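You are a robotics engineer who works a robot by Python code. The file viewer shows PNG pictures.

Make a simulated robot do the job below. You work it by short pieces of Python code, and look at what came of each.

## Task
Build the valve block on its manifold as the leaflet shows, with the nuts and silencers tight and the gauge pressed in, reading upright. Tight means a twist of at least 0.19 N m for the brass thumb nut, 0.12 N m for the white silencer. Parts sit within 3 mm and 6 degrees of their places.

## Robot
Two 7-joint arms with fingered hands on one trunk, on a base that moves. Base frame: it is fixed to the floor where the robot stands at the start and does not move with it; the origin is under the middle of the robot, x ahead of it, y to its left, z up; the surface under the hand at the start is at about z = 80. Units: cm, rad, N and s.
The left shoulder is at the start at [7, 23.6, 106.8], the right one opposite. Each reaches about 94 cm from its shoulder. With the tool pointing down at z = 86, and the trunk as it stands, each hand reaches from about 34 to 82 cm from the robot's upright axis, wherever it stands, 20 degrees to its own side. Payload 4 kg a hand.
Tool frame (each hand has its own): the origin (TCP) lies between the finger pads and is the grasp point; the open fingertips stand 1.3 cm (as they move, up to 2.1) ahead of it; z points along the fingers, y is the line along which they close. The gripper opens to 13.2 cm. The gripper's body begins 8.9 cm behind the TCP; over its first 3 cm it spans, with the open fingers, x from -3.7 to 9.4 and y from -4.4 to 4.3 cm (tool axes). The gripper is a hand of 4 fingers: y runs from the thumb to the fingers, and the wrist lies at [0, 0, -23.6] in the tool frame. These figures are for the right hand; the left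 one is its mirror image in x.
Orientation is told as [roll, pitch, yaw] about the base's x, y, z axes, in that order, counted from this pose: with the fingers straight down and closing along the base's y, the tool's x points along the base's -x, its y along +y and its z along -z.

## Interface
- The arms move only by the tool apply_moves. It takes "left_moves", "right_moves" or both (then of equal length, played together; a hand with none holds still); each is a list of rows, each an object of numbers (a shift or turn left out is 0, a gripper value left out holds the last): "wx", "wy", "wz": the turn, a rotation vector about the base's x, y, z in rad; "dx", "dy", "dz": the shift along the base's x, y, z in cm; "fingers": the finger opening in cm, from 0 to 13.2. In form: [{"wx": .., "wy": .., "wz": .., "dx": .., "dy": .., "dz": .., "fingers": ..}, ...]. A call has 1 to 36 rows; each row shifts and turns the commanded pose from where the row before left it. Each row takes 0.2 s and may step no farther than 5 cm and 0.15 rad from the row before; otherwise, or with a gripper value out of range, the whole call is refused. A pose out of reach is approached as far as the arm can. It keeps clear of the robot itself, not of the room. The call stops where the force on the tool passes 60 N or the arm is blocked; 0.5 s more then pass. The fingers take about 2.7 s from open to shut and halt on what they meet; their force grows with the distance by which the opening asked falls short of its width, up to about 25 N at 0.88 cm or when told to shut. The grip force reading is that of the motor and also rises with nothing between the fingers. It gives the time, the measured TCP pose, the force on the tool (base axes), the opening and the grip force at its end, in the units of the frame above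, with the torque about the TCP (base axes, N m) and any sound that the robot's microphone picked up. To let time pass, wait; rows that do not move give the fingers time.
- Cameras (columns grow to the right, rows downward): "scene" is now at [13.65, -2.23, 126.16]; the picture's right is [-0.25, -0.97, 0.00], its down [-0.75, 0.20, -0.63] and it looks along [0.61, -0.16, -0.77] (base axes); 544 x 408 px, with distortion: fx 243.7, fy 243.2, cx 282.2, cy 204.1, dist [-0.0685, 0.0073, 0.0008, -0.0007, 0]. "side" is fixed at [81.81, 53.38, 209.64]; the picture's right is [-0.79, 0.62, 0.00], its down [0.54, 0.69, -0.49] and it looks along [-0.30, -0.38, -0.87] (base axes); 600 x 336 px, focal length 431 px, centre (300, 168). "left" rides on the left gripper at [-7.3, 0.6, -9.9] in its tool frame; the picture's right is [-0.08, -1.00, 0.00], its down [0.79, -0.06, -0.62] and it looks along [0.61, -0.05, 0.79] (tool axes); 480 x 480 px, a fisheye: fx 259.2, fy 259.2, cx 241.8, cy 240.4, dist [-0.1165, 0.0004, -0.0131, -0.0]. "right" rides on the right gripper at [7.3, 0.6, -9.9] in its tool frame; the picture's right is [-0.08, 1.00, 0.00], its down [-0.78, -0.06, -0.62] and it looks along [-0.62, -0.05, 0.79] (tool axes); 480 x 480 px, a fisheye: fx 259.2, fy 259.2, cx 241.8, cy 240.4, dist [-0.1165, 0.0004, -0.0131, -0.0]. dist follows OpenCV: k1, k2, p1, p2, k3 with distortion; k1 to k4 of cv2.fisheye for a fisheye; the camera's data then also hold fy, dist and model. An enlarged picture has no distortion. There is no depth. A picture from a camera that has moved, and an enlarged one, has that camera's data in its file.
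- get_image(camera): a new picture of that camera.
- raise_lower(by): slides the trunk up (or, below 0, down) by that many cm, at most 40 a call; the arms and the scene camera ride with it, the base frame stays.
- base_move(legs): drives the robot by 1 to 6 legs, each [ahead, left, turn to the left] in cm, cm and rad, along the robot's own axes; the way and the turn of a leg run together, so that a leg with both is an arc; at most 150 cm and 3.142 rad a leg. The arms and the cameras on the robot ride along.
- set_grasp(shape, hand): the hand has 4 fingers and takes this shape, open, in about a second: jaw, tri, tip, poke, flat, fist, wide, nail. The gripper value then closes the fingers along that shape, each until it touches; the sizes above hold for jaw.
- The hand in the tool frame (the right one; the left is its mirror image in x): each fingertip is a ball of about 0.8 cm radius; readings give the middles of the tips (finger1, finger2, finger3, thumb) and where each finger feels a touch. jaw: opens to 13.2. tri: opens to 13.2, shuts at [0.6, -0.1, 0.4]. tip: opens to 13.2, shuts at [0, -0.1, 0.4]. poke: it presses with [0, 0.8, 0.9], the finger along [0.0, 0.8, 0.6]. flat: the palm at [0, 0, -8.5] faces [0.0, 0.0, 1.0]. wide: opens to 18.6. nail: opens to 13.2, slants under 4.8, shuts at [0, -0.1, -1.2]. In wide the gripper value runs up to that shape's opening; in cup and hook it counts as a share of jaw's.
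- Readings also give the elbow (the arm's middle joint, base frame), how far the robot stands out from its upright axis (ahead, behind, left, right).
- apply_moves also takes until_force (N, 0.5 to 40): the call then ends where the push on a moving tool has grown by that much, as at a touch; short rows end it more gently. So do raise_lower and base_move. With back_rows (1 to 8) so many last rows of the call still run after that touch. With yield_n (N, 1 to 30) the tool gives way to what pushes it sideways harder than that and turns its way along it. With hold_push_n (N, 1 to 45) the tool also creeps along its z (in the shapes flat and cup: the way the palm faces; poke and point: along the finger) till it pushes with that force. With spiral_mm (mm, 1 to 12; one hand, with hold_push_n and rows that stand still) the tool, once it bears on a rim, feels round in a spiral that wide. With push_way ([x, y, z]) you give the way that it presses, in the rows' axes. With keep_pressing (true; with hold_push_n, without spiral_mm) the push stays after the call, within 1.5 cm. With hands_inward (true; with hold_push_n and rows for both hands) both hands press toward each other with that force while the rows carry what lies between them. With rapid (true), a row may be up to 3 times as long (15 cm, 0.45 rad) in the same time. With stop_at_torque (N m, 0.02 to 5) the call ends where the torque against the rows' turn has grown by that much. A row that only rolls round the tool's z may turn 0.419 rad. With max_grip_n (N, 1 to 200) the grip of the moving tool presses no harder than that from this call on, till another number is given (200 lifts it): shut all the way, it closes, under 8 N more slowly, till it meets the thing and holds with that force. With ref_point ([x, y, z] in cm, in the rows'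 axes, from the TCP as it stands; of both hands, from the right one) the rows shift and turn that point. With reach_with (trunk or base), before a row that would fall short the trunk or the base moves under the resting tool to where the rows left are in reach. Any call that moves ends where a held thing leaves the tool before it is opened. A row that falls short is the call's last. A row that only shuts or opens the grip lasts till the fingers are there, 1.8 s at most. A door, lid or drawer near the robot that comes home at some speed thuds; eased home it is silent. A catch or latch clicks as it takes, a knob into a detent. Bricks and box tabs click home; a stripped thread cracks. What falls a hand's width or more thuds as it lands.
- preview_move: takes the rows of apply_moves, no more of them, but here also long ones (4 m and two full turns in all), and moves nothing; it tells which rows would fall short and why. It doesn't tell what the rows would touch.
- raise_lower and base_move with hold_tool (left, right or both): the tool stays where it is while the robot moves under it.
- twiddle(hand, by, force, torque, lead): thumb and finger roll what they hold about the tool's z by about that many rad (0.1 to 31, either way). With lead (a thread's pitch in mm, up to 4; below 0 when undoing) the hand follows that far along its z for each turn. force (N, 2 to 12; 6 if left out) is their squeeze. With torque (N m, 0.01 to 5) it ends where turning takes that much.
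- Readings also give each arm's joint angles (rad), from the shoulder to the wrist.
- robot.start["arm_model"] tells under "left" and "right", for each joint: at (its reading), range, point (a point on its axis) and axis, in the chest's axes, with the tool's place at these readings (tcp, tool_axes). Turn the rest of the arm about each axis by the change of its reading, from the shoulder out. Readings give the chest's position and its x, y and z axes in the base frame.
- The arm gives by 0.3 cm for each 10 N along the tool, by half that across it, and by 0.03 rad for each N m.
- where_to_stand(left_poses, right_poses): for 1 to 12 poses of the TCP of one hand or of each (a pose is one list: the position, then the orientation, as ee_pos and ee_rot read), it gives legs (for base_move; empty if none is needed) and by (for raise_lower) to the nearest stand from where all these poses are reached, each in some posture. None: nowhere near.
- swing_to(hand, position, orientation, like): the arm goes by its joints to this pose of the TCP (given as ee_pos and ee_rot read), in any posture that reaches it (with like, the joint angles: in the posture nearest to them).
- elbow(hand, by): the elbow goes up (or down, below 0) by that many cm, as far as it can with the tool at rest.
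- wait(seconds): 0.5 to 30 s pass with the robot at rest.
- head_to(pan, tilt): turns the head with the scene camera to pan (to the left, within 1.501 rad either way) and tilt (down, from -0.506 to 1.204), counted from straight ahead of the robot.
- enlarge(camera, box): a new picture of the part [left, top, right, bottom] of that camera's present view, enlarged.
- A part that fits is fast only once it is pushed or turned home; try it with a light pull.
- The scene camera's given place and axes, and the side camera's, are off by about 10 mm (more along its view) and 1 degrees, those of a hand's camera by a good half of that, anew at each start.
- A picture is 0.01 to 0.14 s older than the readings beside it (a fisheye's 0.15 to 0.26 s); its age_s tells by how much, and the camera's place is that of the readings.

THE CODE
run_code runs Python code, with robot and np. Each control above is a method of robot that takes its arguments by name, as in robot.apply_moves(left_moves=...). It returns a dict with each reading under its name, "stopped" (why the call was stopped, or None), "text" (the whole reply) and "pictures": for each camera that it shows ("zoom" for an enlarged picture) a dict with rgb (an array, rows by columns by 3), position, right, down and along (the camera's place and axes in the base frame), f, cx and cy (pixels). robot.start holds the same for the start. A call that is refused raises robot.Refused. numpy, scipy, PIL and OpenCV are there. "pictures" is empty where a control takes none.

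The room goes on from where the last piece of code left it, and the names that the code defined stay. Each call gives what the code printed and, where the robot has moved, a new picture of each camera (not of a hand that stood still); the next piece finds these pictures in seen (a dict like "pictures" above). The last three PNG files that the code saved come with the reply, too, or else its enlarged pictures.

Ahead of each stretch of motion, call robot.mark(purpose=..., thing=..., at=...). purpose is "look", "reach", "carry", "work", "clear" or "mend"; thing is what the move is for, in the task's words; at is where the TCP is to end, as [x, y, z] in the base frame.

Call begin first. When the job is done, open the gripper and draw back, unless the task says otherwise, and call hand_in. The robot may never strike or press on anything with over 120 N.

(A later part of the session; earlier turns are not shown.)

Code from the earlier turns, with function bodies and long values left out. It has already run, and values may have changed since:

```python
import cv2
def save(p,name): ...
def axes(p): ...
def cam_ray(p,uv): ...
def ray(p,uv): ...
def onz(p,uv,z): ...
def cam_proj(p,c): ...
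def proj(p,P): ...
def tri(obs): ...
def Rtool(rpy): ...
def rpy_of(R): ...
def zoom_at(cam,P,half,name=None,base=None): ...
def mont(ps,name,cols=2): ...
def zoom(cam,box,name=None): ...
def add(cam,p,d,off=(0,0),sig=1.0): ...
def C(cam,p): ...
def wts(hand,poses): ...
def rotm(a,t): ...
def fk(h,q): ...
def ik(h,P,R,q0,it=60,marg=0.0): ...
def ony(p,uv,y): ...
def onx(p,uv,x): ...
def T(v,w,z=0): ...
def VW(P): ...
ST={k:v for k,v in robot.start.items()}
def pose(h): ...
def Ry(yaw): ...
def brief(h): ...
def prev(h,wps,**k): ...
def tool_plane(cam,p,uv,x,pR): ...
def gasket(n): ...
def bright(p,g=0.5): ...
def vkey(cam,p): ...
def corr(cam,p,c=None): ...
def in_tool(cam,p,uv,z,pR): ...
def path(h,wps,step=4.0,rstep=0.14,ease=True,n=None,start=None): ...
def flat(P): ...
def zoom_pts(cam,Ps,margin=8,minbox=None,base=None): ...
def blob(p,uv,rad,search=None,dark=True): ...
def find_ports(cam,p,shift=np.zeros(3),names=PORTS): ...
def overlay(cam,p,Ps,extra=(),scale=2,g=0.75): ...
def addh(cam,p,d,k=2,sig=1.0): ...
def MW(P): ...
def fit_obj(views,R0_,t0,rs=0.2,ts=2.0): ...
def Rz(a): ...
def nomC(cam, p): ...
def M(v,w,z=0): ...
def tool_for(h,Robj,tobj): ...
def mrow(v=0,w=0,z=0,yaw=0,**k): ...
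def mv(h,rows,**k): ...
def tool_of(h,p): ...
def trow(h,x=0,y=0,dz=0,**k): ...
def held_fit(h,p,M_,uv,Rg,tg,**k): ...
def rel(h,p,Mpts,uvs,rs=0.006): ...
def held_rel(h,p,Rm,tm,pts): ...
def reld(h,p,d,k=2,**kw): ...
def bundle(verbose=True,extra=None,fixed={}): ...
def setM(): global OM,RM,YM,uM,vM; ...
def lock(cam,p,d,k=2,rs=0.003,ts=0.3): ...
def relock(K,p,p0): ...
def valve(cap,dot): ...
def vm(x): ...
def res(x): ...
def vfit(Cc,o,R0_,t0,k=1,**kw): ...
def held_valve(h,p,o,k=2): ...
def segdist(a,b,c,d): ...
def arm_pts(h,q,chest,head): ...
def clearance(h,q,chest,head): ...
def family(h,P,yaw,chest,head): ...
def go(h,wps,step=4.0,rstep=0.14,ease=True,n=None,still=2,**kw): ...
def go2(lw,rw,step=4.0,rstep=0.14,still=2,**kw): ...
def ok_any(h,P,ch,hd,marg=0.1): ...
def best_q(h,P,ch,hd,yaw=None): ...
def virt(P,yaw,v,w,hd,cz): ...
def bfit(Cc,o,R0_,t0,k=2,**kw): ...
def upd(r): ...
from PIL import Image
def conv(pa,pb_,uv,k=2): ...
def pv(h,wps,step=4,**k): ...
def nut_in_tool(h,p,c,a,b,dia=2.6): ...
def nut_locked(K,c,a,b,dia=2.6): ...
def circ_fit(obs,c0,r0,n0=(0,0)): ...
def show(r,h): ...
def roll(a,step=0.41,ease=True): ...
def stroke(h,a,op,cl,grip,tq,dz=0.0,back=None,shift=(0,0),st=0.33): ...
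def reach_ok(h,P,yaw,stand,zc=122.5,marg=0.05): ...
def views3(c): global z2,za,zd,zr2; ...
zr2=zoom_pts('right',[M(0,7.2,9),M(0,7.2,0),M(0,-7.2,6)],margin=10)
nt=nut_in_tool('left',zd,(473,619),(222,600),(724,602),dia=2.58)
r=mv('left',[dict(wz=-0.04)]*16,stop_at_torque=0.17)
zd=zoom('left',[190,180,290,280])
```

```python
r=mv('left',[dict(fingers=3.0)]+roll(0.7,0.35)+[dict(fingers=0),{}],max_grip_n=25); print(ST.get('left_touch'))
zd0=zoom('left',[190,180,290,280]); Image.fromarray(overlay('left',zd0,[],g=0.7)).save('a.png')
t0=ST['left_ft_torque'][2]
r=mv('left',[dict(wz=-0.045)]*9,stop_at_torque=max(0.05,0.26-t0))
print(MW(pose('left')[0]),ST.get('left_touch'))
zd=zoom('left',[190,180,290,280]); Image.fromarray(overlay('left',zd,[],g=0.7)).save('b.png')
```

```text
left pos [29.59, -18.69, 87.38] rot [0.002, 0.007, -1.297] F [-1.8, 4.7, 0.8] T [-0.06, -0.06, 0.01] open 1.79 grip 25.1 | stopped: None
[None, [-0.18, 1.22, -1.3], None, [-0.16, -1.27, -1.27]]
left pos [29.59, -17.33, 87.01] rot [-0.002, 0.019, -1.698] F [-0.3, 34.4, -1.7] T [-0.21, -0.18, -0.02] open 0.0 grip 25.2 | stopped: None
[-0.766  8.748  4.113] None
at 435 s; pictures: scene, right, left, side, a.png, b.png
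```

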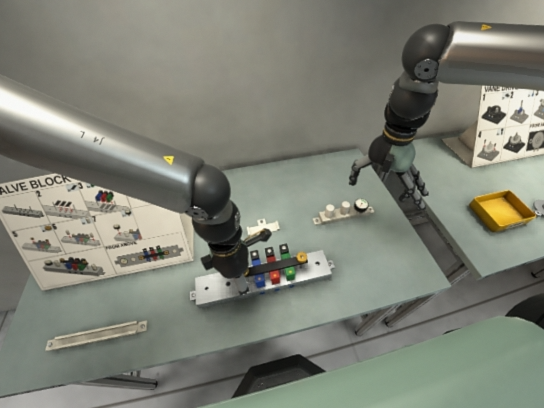

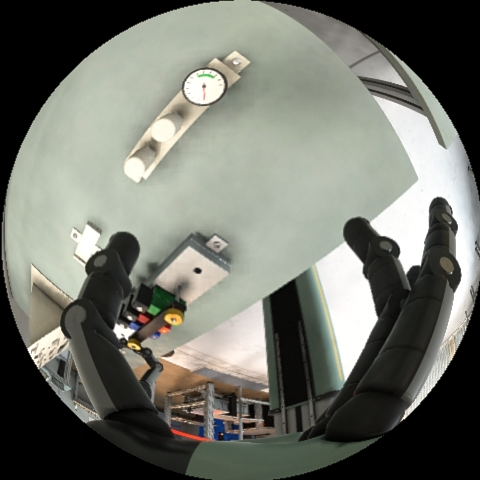

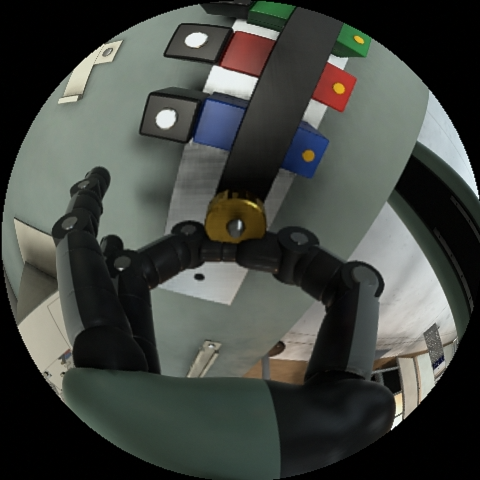

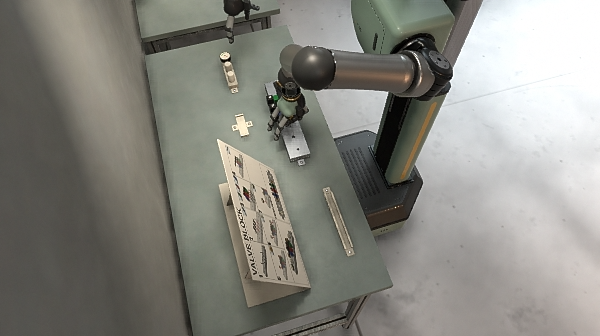

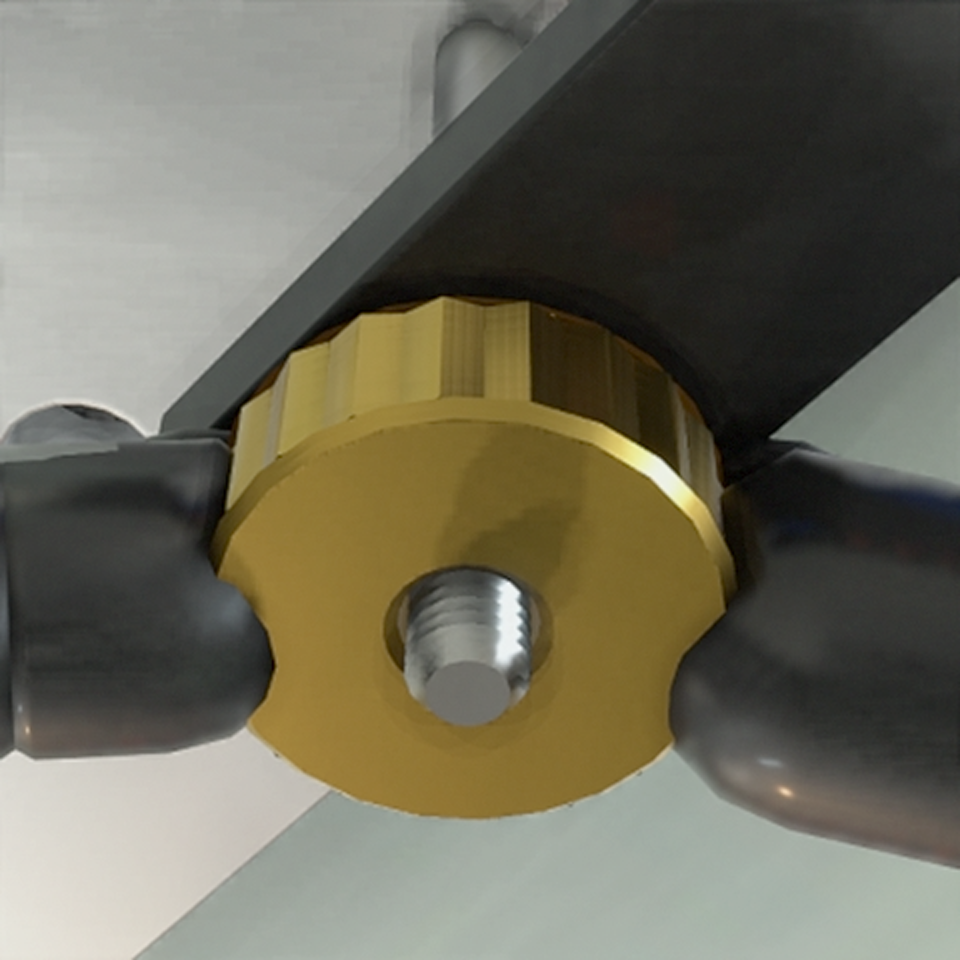

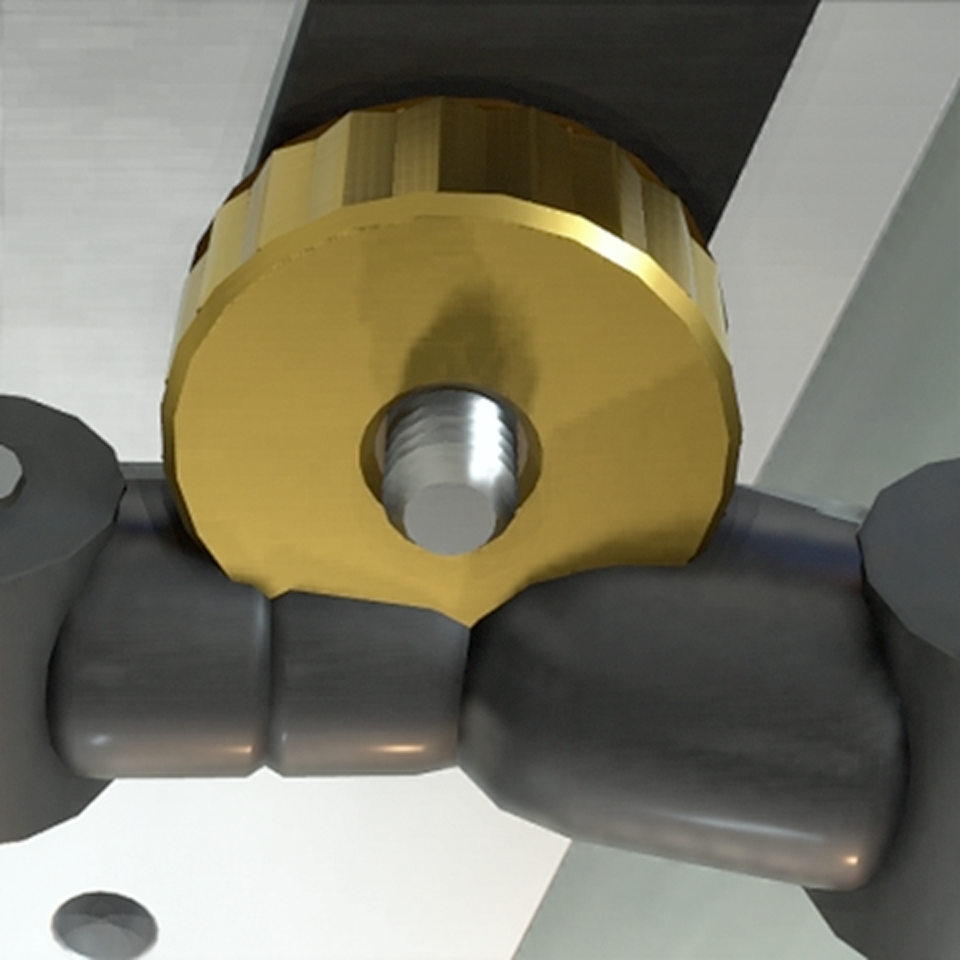

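```python
print(ST['left_fingertips'])
robot.mark(purpose='mend',thing='second brass thumb nut',at=[float(x) for x in M(0,7.2,4.5)])
r=mv('left',[dict(fingers=3.3),{},{},{}]); print(MW(pose('left')[0]),ST.get('left_touch'),ST['left_fingertips'],[(k,v) for k,v in r.items() if 'sound' in k])
zd=zoom('left',[190,180,290,280]); Image.fromarray(overlay('left',zd,[],g=0.7)).save('a.png')
zr2=zoom_pts('right',[M(0,7.2,9),M(0,7.2,0),M(0,-7.2,6)],margin=10); Image.fromarray(overlay('right',zr2,[],g=0.7)).save('b.png')
```

```text
[[-2.33, 7.79, 0.38], [0.0, 0.11, -1.49], [2.31, 7.77, 0.4], [-0.01, -0.6, -1.69]]
left pos [29.74, -16.84, 86.87] rot [0.0, 0.01, -1.701] F [-0.1, 0.3, 0.2] T [0.02, 0.01, 0.02] open 3.2 grip 0.0 | stopped: None
[-0.804  9.259  3.973] None [[-2.29, 10.06, -0.98], [0.01, 2.36, -1.12], [2.35, 10.2, -1.2], [-0.04, -2.6, -1.37]] []
at 439 s; pictures: scene, right, left, side, a.png, b.png
```

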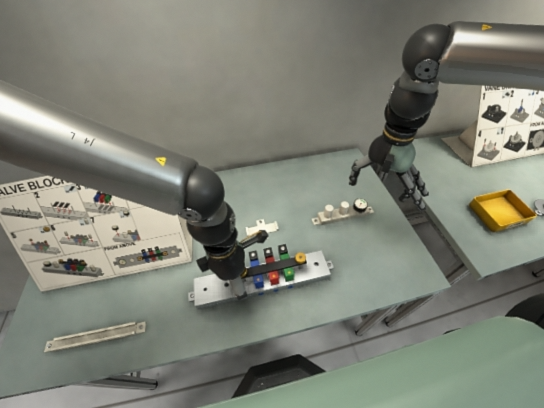

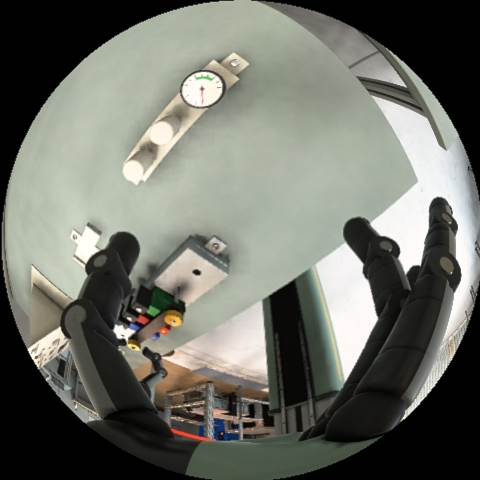

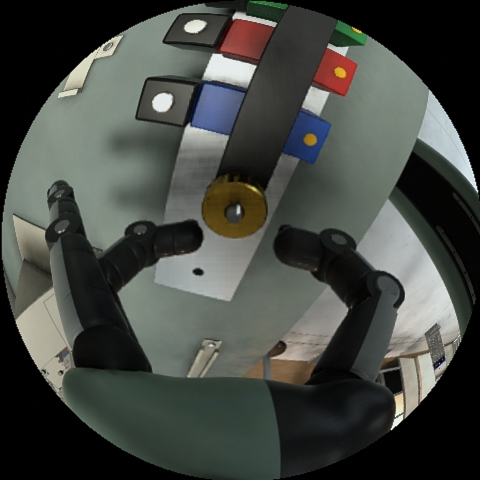

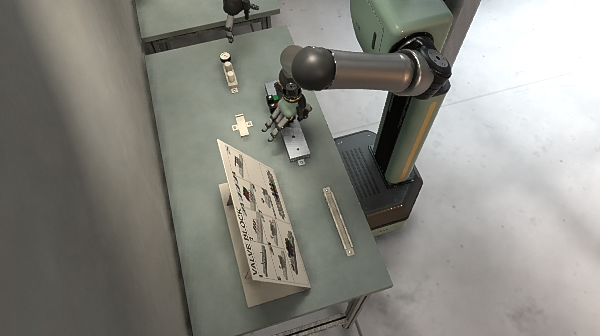

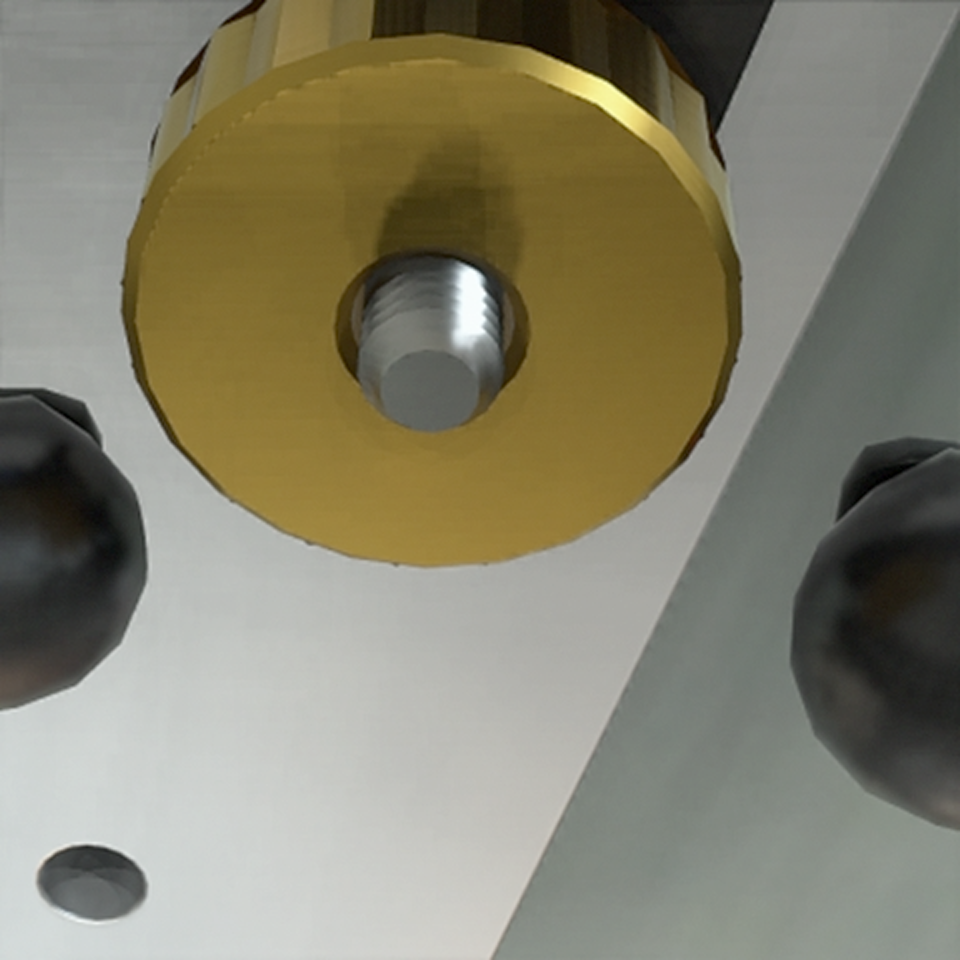

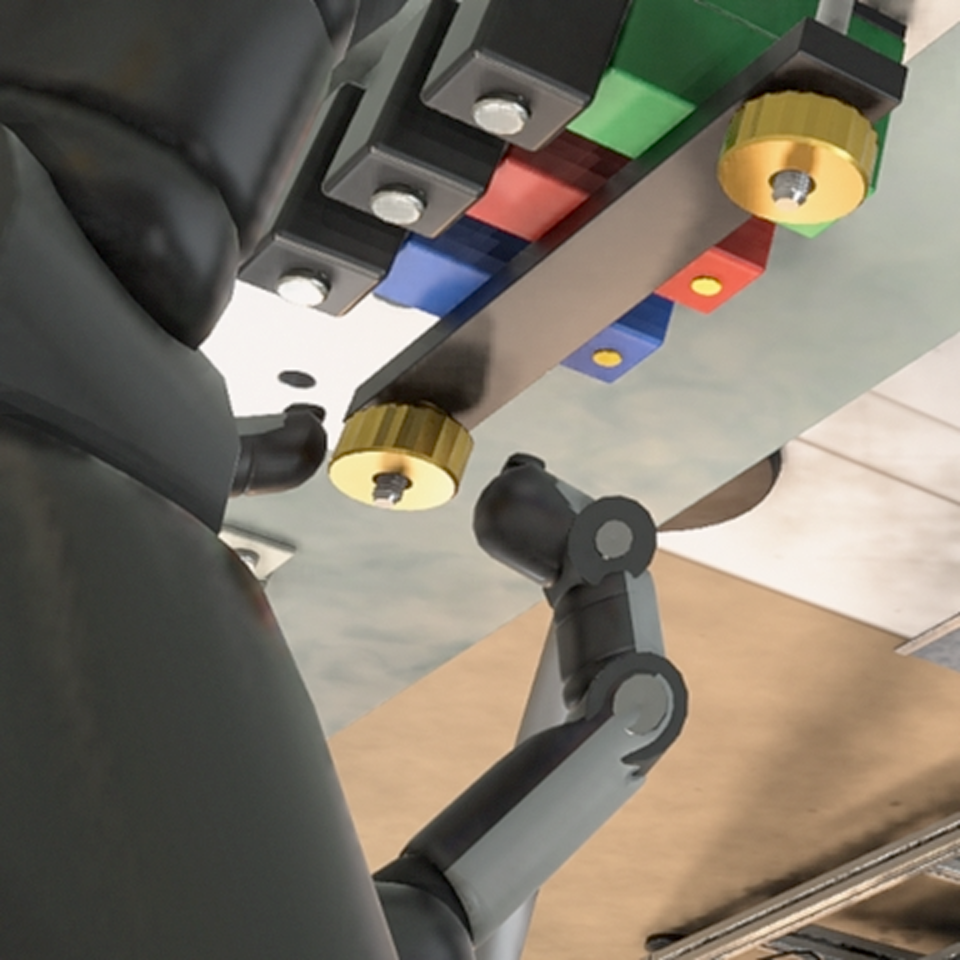

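```python
nt=nut_in_tool('left',zd,(432,327),(122,300),(743,303),dia=2.58); print(nt)
pT,RT=pose('left'); tg=pT+RT@nt; print(MW(tg))
tg=tg+np.array([0,0,0.0])-Ry(-1.4)@np.array([0,-0.08,0])
mid=pT+RT@np.array([0,nt[1],0])+np.array([0,0,1.0])
r=go('left',[(mid,None,None),(tg,Ry(-1.4),None)],step=0.9,rstep=0.1,still=0)
r=upd(robot.set_grasp(shape='tip',hand='left'))
r=mv('left',[dict(fingers=3.2),{},{}]); print(MW(pose('left')[0]),ST.get('left_touch'),ST['left_fingertips'])
zd=zoom('left',[190,170,290,270]); pt2,Rt2=tool_of('left',zd)
Image.fromarray(overlay('left',zd,[pt2+Rt2@np.array(t) for t in ST['left_fingertips'][1::2]]+[pt2+Rt2@np.array([0,-0.08,0])],g=0.7)).save('a.png')
```

```text
[-2.154  0.301 -2.048]
[0.008 7.22  5.999]
left pos [29.69, -21.18, 89.51] rot [0.0, 0.001, -1.401] F [0.3, 0.1, -0.1] T [-0.03, -0.04, 0.01] open 3.2 grip 0.0 | stopped: None
left pos [29.69, -21.21, 89.53] rot [0.0, 0.001, -1.403] F [0.4, -0.4, 0.5] T [0.0, 0.0, -0.03] open 3.24 grip 0.1 | stopped: None
[0.736 5.169 6.633] None [[-2.28, 10.07, -1.02], [-0.01, 2.42, 0.57], [2.36, 10.21, -1.02], [-0.05, -2.59, 0.4]]
at 445 s; pictures: scene, left, side, a.png
```

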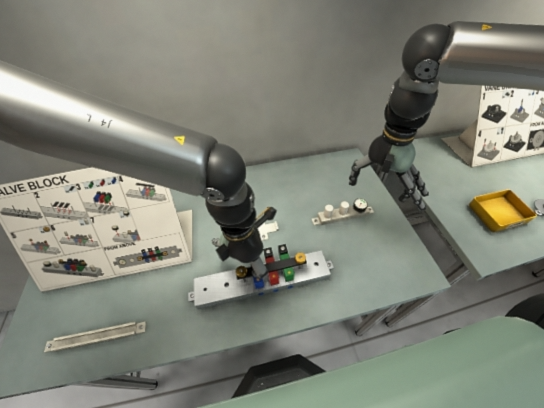

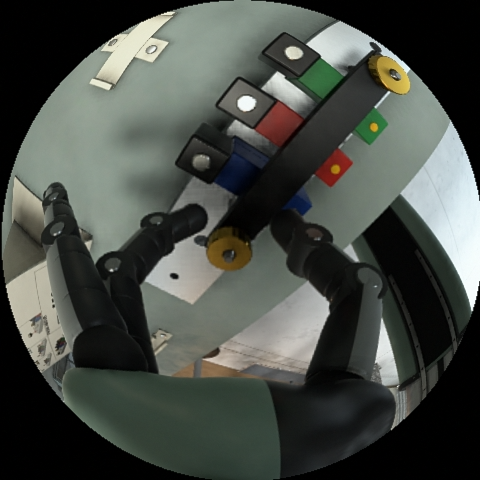

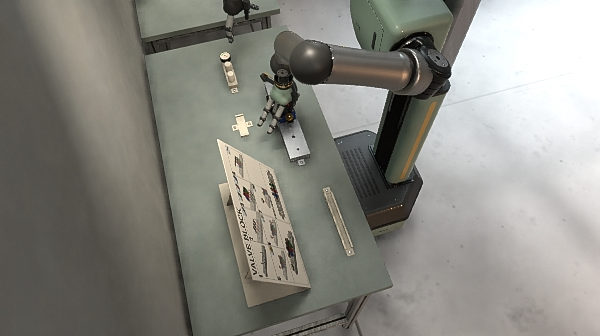

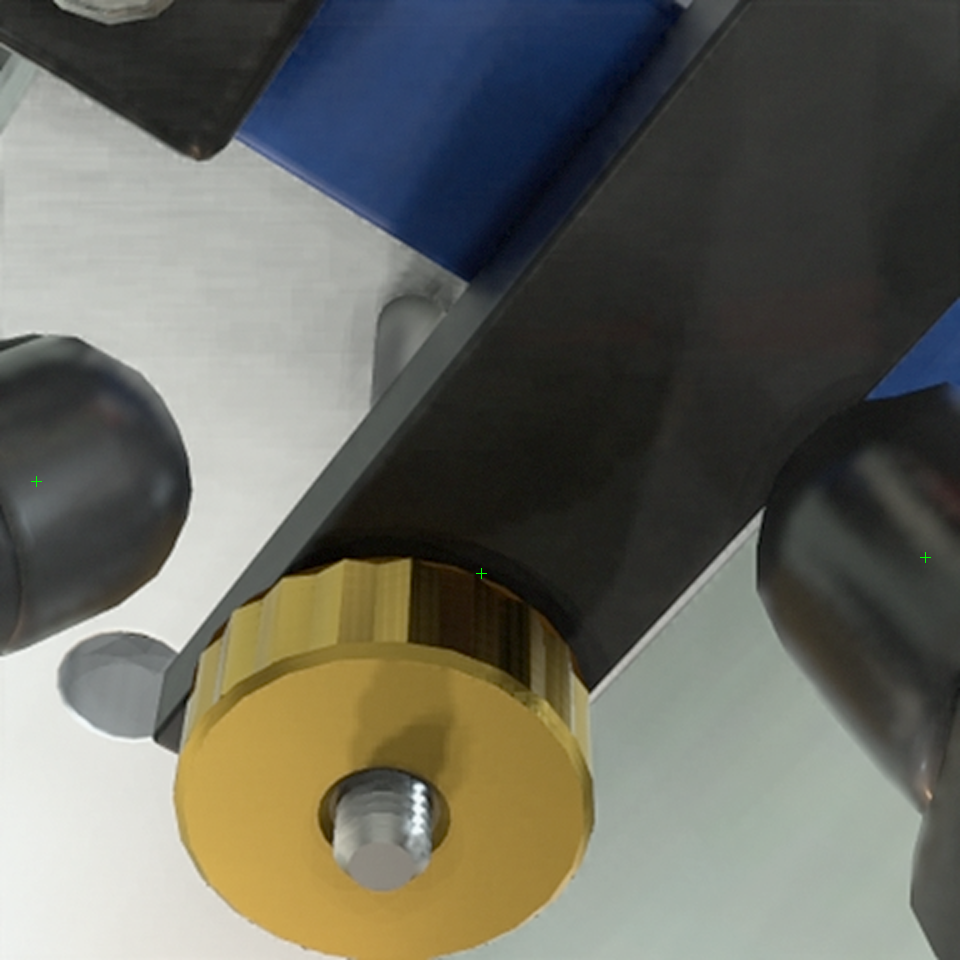

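```python
nt=nut_in_tool('left',zd,(384,820),(174,795),(595,812),dia=2.58); print(nt)
pT,RT=pose('left'); print(MW(pT+RT@nt))
dz=-(nt[2]+0.08)
rows=[trow('left',0.25*nt[0],nt[1]+0.06,0),trow('left',0.45*nt[0],0,dz*0.2),trow('left',0.3*nt[0],0,dz*0.4),trow('left',0,0,dz*0.4),{},{}]
r=mv('left',rows,until_force=4); print(MW(pose('left')[0]),ST.get('left_touch'),ST['left_fingertips'])
zd=zoom('left',[190,170,290,270]); pt2,Rt2=tool_of('left',zd)
Image.fromarray(overlay('left',zd,[pt2+Rt2@np.array(t) for t in ST['left_fingertips'][1::2]]+[pt2+Rt2@np.array([0,-0.08,-0.08])],g=0.7)).save('a.png')
```

```text
[2.148 0.339 0.376]
[-0.077  7.187  6.259]
left pos [29.78, -19.08, 89.02] rot [0.0, 0.001, -1.403] F [0.3, -0.4, 0.1] T [0.0, 0.03, 0.0] open 3.24 grip 0.0 | stopped: None
[0.046 7.187 6.123] None [[-2.25, 10.19, -1.13], [-0.01, 2.42, 0.57], [2.36, 10.21, -1.02], [-0.05, -2.59, 0.4]]
at 446 s; pictures: scene, left, side, a.png
```

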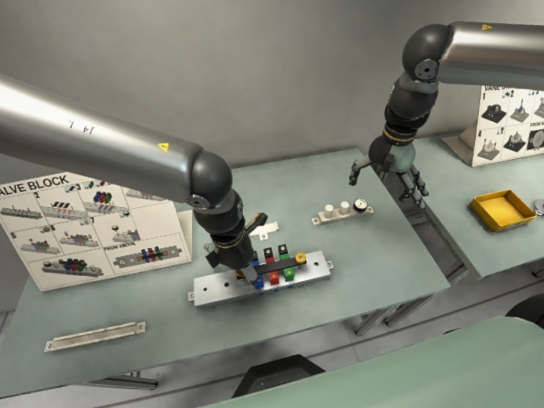

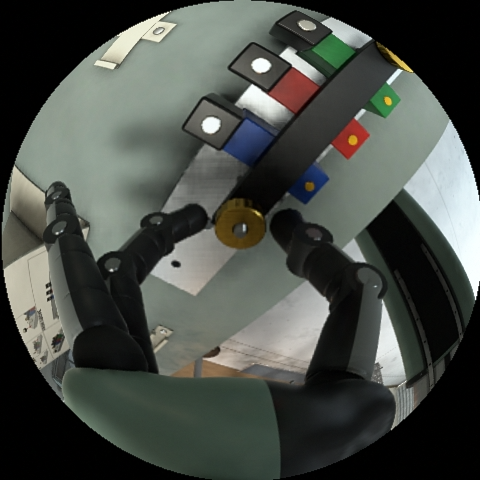

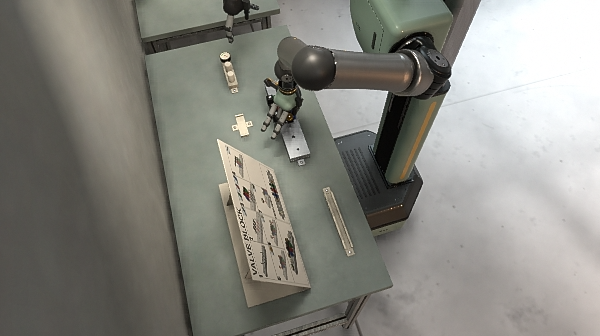

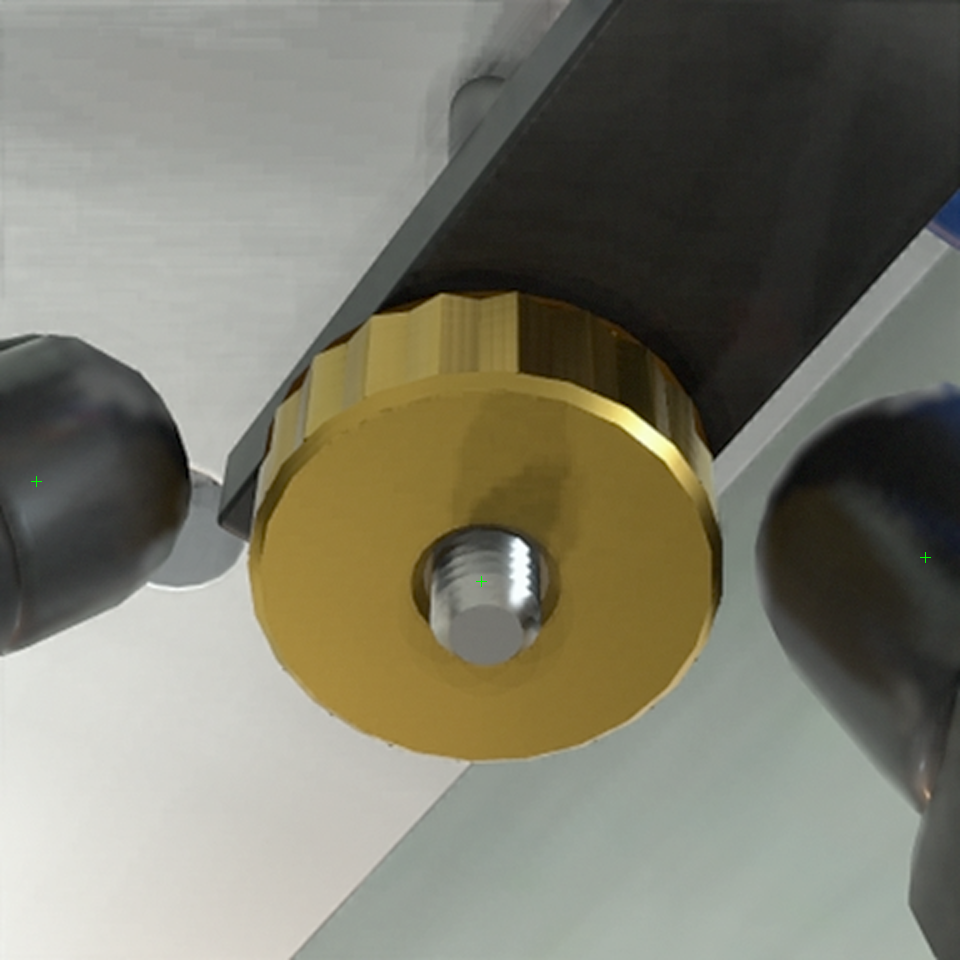

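```python
nt=nut_in_tool('left',zd,(486,587),(249,565),(723,570),dia=2.58); print(nt)
r=mv('left',[dict(trow('left',nt[0]+0.02,nt[1]+0.1,0),wz=-0.12),{},dict(fingers=0),{},{}],max_grip_n=25)
print(MW(pose('left')[0]),ST.get('left_touch'),ST['left_fingertips'],ST.get('left_mean force'))
zd=zoom('left',[190,170,290,270]); pt2,Rt2=tool_of('left',zd)
Image.fromarray(overlay('left',zd,[pt2+Rt2@np.array(t) for t in ST['left_fingertips'][1::2]]+[pt2+Rt2@np.array([0,-0.08,-0.08])],g=0.7)).save('a.png')
```

```text
[ 0.04  -0.109 -0.067]
left pos [29.83, -18.93, 88.89] rot [0.006, -0.005, -1.519] F [0.3, -1.1, 0.9] T [0.05, -0.11, -0.01] open 2.02 grip 24.9 | stopped: None
[0.038 7.345 5.993] [None, [0.02, 1.03, 0.34], None, [-0.02, -1.23, 0.18]] [[-2.36, 9.0, -0.15], [-0.04, 1.18, 0.33], [2.28, 8.86, -0.04], [-0.16, -1.59, 0.2]] [-0.12, -0.3, 0.87]
at 448 s; pictures: scene, left, side, a.png
```

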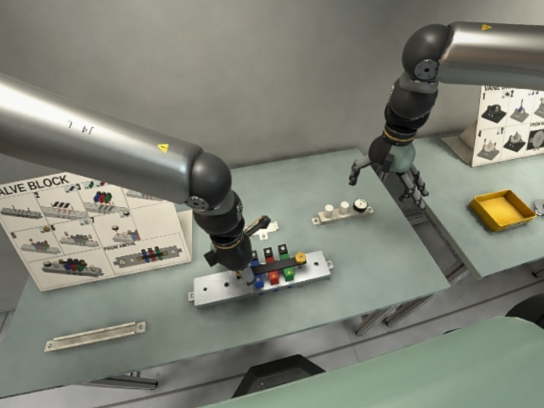

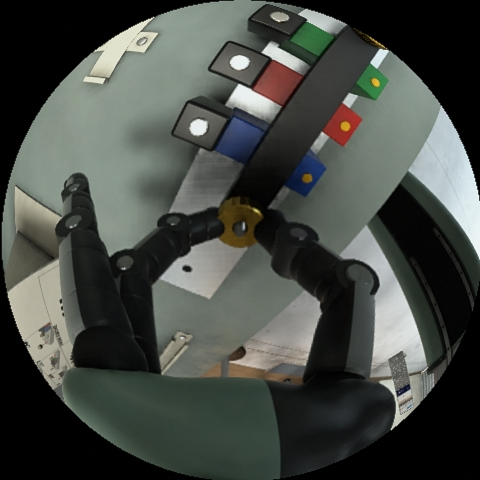

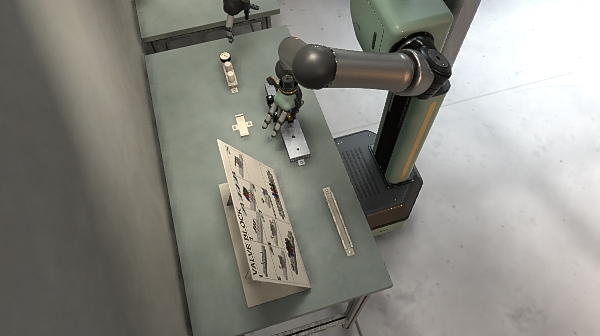

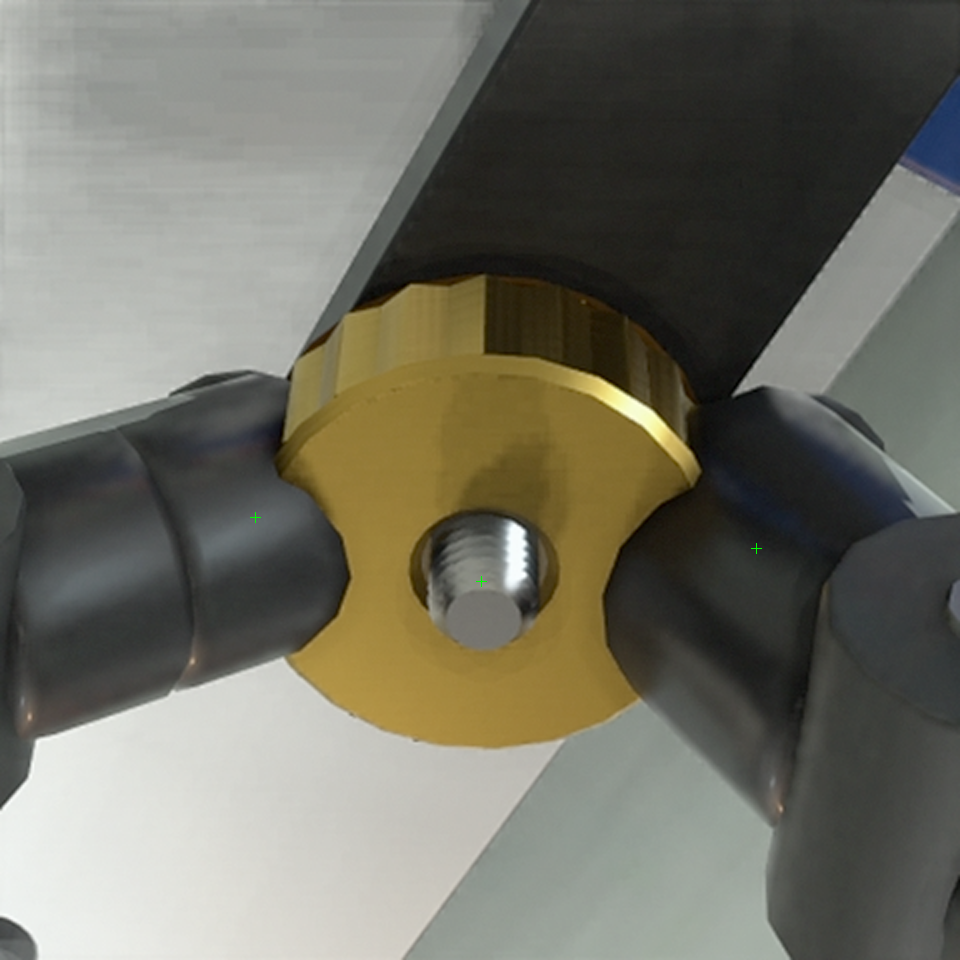

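```python
robot.mark(purpose='work',thing='second brass thumb nut',at=[float(x) for x in pose('left')[0]])
def tighten(h,steps,goal,side=9):
    for a in steps:
        r=upd(robot.apply_moves(**{h+'_moves':[dict(wz=-a/2)]*2}))
        F=np.array(r[h+'_wrist_force']); tz=r[h+'_ft_torque'][2]
        print('yaw',r[h+'_ee_rot'][2],'Tz',tz,'F',F,'pos',MW(pose(h)[0]).round(2),'grip',r[h+'_gripper_force'],'open',r[h+'_opening'],r.get(h+'_touch'),[(k,v) for k,v in r.items() if 'sound' in k],r['stopped'])
        if tz>=goal or np.linalg.norm(F[:2])>side or r['stopped']: break
    return r
r=tighten('left',[0.16,0.12,0.1,0.1,0.1],0.245)
zd=zoom('left',[190,170,290,270]); Image.fromarray(overlay('left',zd,[],g=0.7)).save('a.png')
```

```text
yaw -1.679 Tz 0.09 F [-0.4  0.6 10.3] pos [0.03 7.35 6.04] grip 24.6 open 1.88 None [] None
yaw -1.797 Tz 0.0 F [ 0.6 -1.1  0. ] pos [0.06 7.35 6.04] grip 25.3 open 1.91 [None, [-0.05, 1.1, 0.29], None, [0.03, -1.35, 0.23]] [] None
yaw -1.902 Tz 0.04 F [-1.2 -0.9  0. ] pos [0.03 7.26 6.15] grip 25.2 open 1.89 [None, [0.05, 1.01, 0.35], None, [0.06, -1.29, 0.24]] [] None
yaw -1.998 Tz 0.0 F [ 0.4 -1.6  0. ] pos [0.04 7.29 6.15] grip 24.8 open 1.9 [None, [-0.03, 1.09, 0.25], None, [-0.01, -1.27, 0.16]] [] None
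yaw -2.095 Tz 0.03 F [ 0.3 -0.9  0.2] pos [0.07 7.25 6.15] grip 24.7 open 1.94 [None, [0.0, 1.05, 0.27], None, [0.04, -1.34, 0.22]] [] None
at 452 s; pictures: scene, left, side, a.png
```

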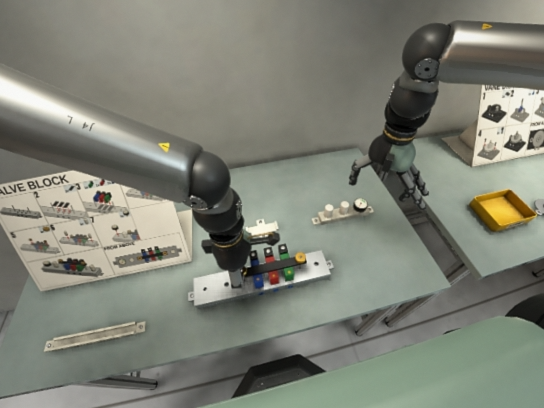

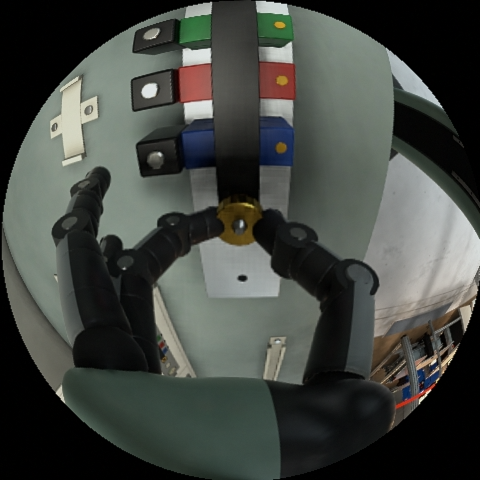

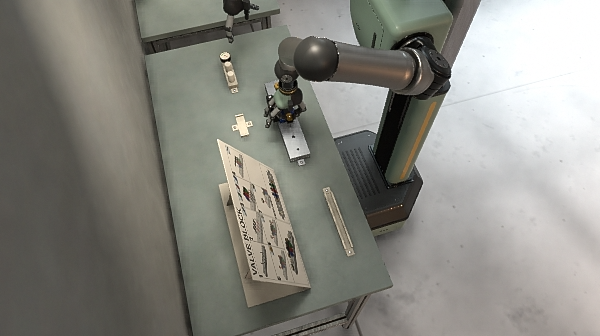

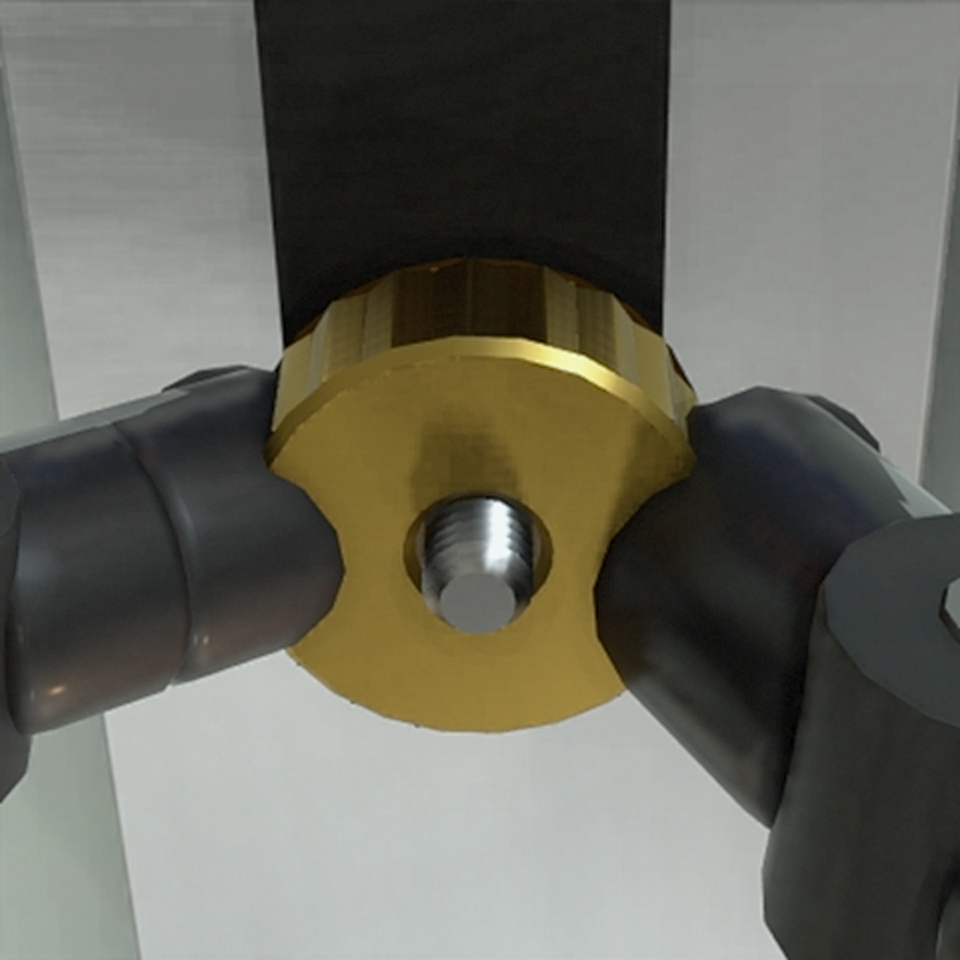

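```python
print([k for k in ST if not k.startswith(('left_','right_'))])
print(r['text'])
zr3=zoom_pts('right',[M(0,7.2,6)],margin=5); Image.fromarray(overlay('right',zr3,[],g=0.7)).save('b.png')
```

```text
['stopped', 'text', 't', 'trunk travel left (down, up)', 'robot x, y, heading', 'stands out', 'chest position', 'chest axes', 'head pan, tilt', 'pictures', 'arm_model', "left joints allow a turn about the tool's z of", "right joints allow a turn about the tool's z of", 'stopped in row 5 (right hand)', 'stopped in row 6 (right hand)', 'stopped in row 3 (right hand)', 'stopped in row 7 (left hand)', 'stopped in row 6 (left hand)', 'stopped in row 7 (right hand)', 'stopped in row 8 (left hand)', 'stopped in row 4 (left hand)', 'stopped in row 9 (left hand)', 'fingers rolled', 'strokes', 'stopped in row 3 (left hand)', 'stopped in row 10 (left hand)', 'stopped in row 17 (left hand)']
t: 452.3
left_ee_pos: [29.82, -19.03, 89.05]
left_ee_rot: [0.0, -0.002, -2.095]
left_wrist_force: [0.3, -0.9, 0.2]
left_ft_torque: [-0.02, -0.04, 0.03]
left_opening: 1.94
left_gripper_force: 24.7
left_shape: tip
left_fingertips: [[-2.26, 7.83, 0.33], [0.05, 1.25, 0.29], [2.37, 7.84, 0.38], [-0.16, -1.59, 0.2]]
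left_touch: [-, [0.0, 1.05, 0.27], -, [0.04, -1.34, 0.22]]
left_joint angles: [2.115, 0.105, -2.224, 2.126, -0.808, 0.185, -2.957]
left_elbow: [36.56, 2.35, 138.85]
right_ee_pos: [24.02, -55.3, 99.18]
right_ee_rot: [0.019, 0.004, 2.051]
right_wrist_force: [0.4, -0.8, -0.4]
right_ft_torque: [-0.02, -0.02, 0.0]
right_opening: 10.33
right_gripper_force: 0.1
right_shape: nail
right_fingertips: [[2.26, 10.29, -1.13], [0.1, 5.99, 0.51], [-2.35, 10.26, -1.19], [0.04, -6.09, 0.45]]
right_joint angles: [2.283, 0.962, -2.244, 2.009, -1.37, 0.316, -1.477]
right_elbow: [-2.84, -63.16, 135.25]
left joints allow a turn about the tool's z of: [0.0, -6.109]
trunk travel left (down, up): [-70.5, 23.5]
robot x, y, heading: [-7.56, -7.32, -0.368]
stands out: [54.7, 28.8, 32.6, 59.1]
chest position: [-7.13, -7.49, 122.35]
chest axes: [[0.9325, -0.3612, -0.0031], [0.3612, 0.9325, 0.0015], [0.0023, -0.0025, 1.0]]
head pan, tilt: [-0.258, 0.881]
at 452 s; pictures: b.png
```

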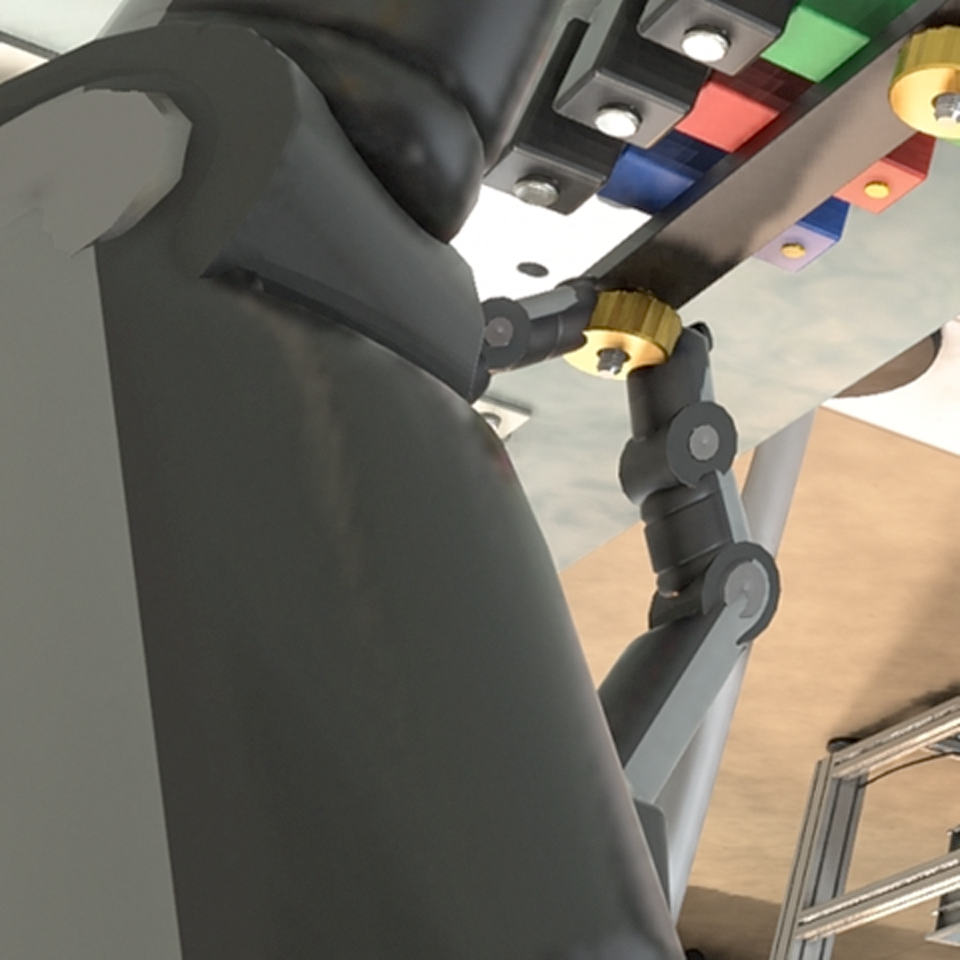

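```python
zr4=zoom_pts('right',[M(0,7.2,9),M(0,7.2,0),M(0,-7.2,6)],margin=10)
def crop(p,x,y,w=50,k=6): return cv2.resize(np.ascontiguousarray(bright(p,0.7)[y-w:y+w,x-w:x+w]),None,fx=k,fy=k,interpolation=cv2.INTER_CUBIC)
Image.fromarray(np.hstack([crop(zr2,200,230),crop(zr4,200,230)])).save('b.png')
```

```text
at 452 s; pictures: b.png
```

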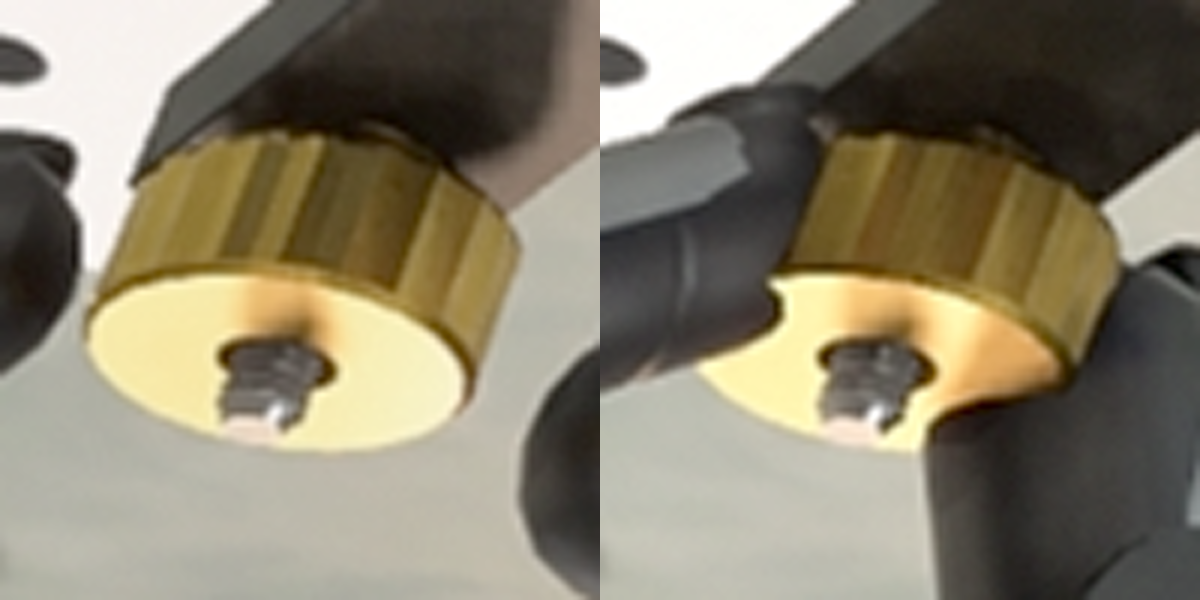

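```python
r=mv('left',[dict(fingers=3.1)]+roll(0.57,0.3)+[dict(fingers=0),{},{}],max_grip_n=13)
print(MW(pose('left')[0]),ST.get('left_touch'),ST['left_fingertips'],ST.get('left_mean force'))
def snap():
    a=zoom('left',[205,180,275,250]); b=zoom_pts('right',[M(0,7.2,9),M(0,7.2,0),M(0,-7.2,6)],margin=10)
    return np.vstack([cv2.resize(np.ascontiguousarray(bright(a,0.7)),(400,400)),crop(b,200,230,50,4)])
S=[snap()]
for i in range(2):
    r=tighten('left',[0.12],0.245); S.append(snap())
    if np.linalg.norm(ST['left_wrist_force'][:2])>8 or ST['left_ft_torque'][2]>0.24: break
Image.fromarray(np.hstack(S)).save('a.png')
```

```text
left pos [29.8, -18.87, 89.02] rot [0.004, -0.003, -1.532] F [-3.3, -0.3, 21.9] T [-0.21, 0.26, 0.03] open 1.75 grip 13.4 | stopped: None
[-0.012  7.39   6.123] None [[-2.33, 8.61, 0.05], [-0.01, 1.31, 0.4], [2.26, 8.46, 0.1], [-0.02, -1.75, 0.32]] [-1.24, -0.26, 3.79]
yaw -1.647 Tz 0.04 F [-3.7  0.3  1.2] pos [0.02 7.37 6.12] grip 13.1 open 1.79 [None, [-0.05, 1.19, 0.37], None, [-0.03, -1.27, 0.28]] [] None
yaw -1.768 Tz 0.02 F [-2.3 -1.   1.1] pos [0.04 7.37 6.12] grip 12.9 open 1.79 [None, [-0.06, 1.09, 0.32], None, [-0.01, -1.28, 0.27]] [] None
at 458 s; pictures: scene, left, side, a.png
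```

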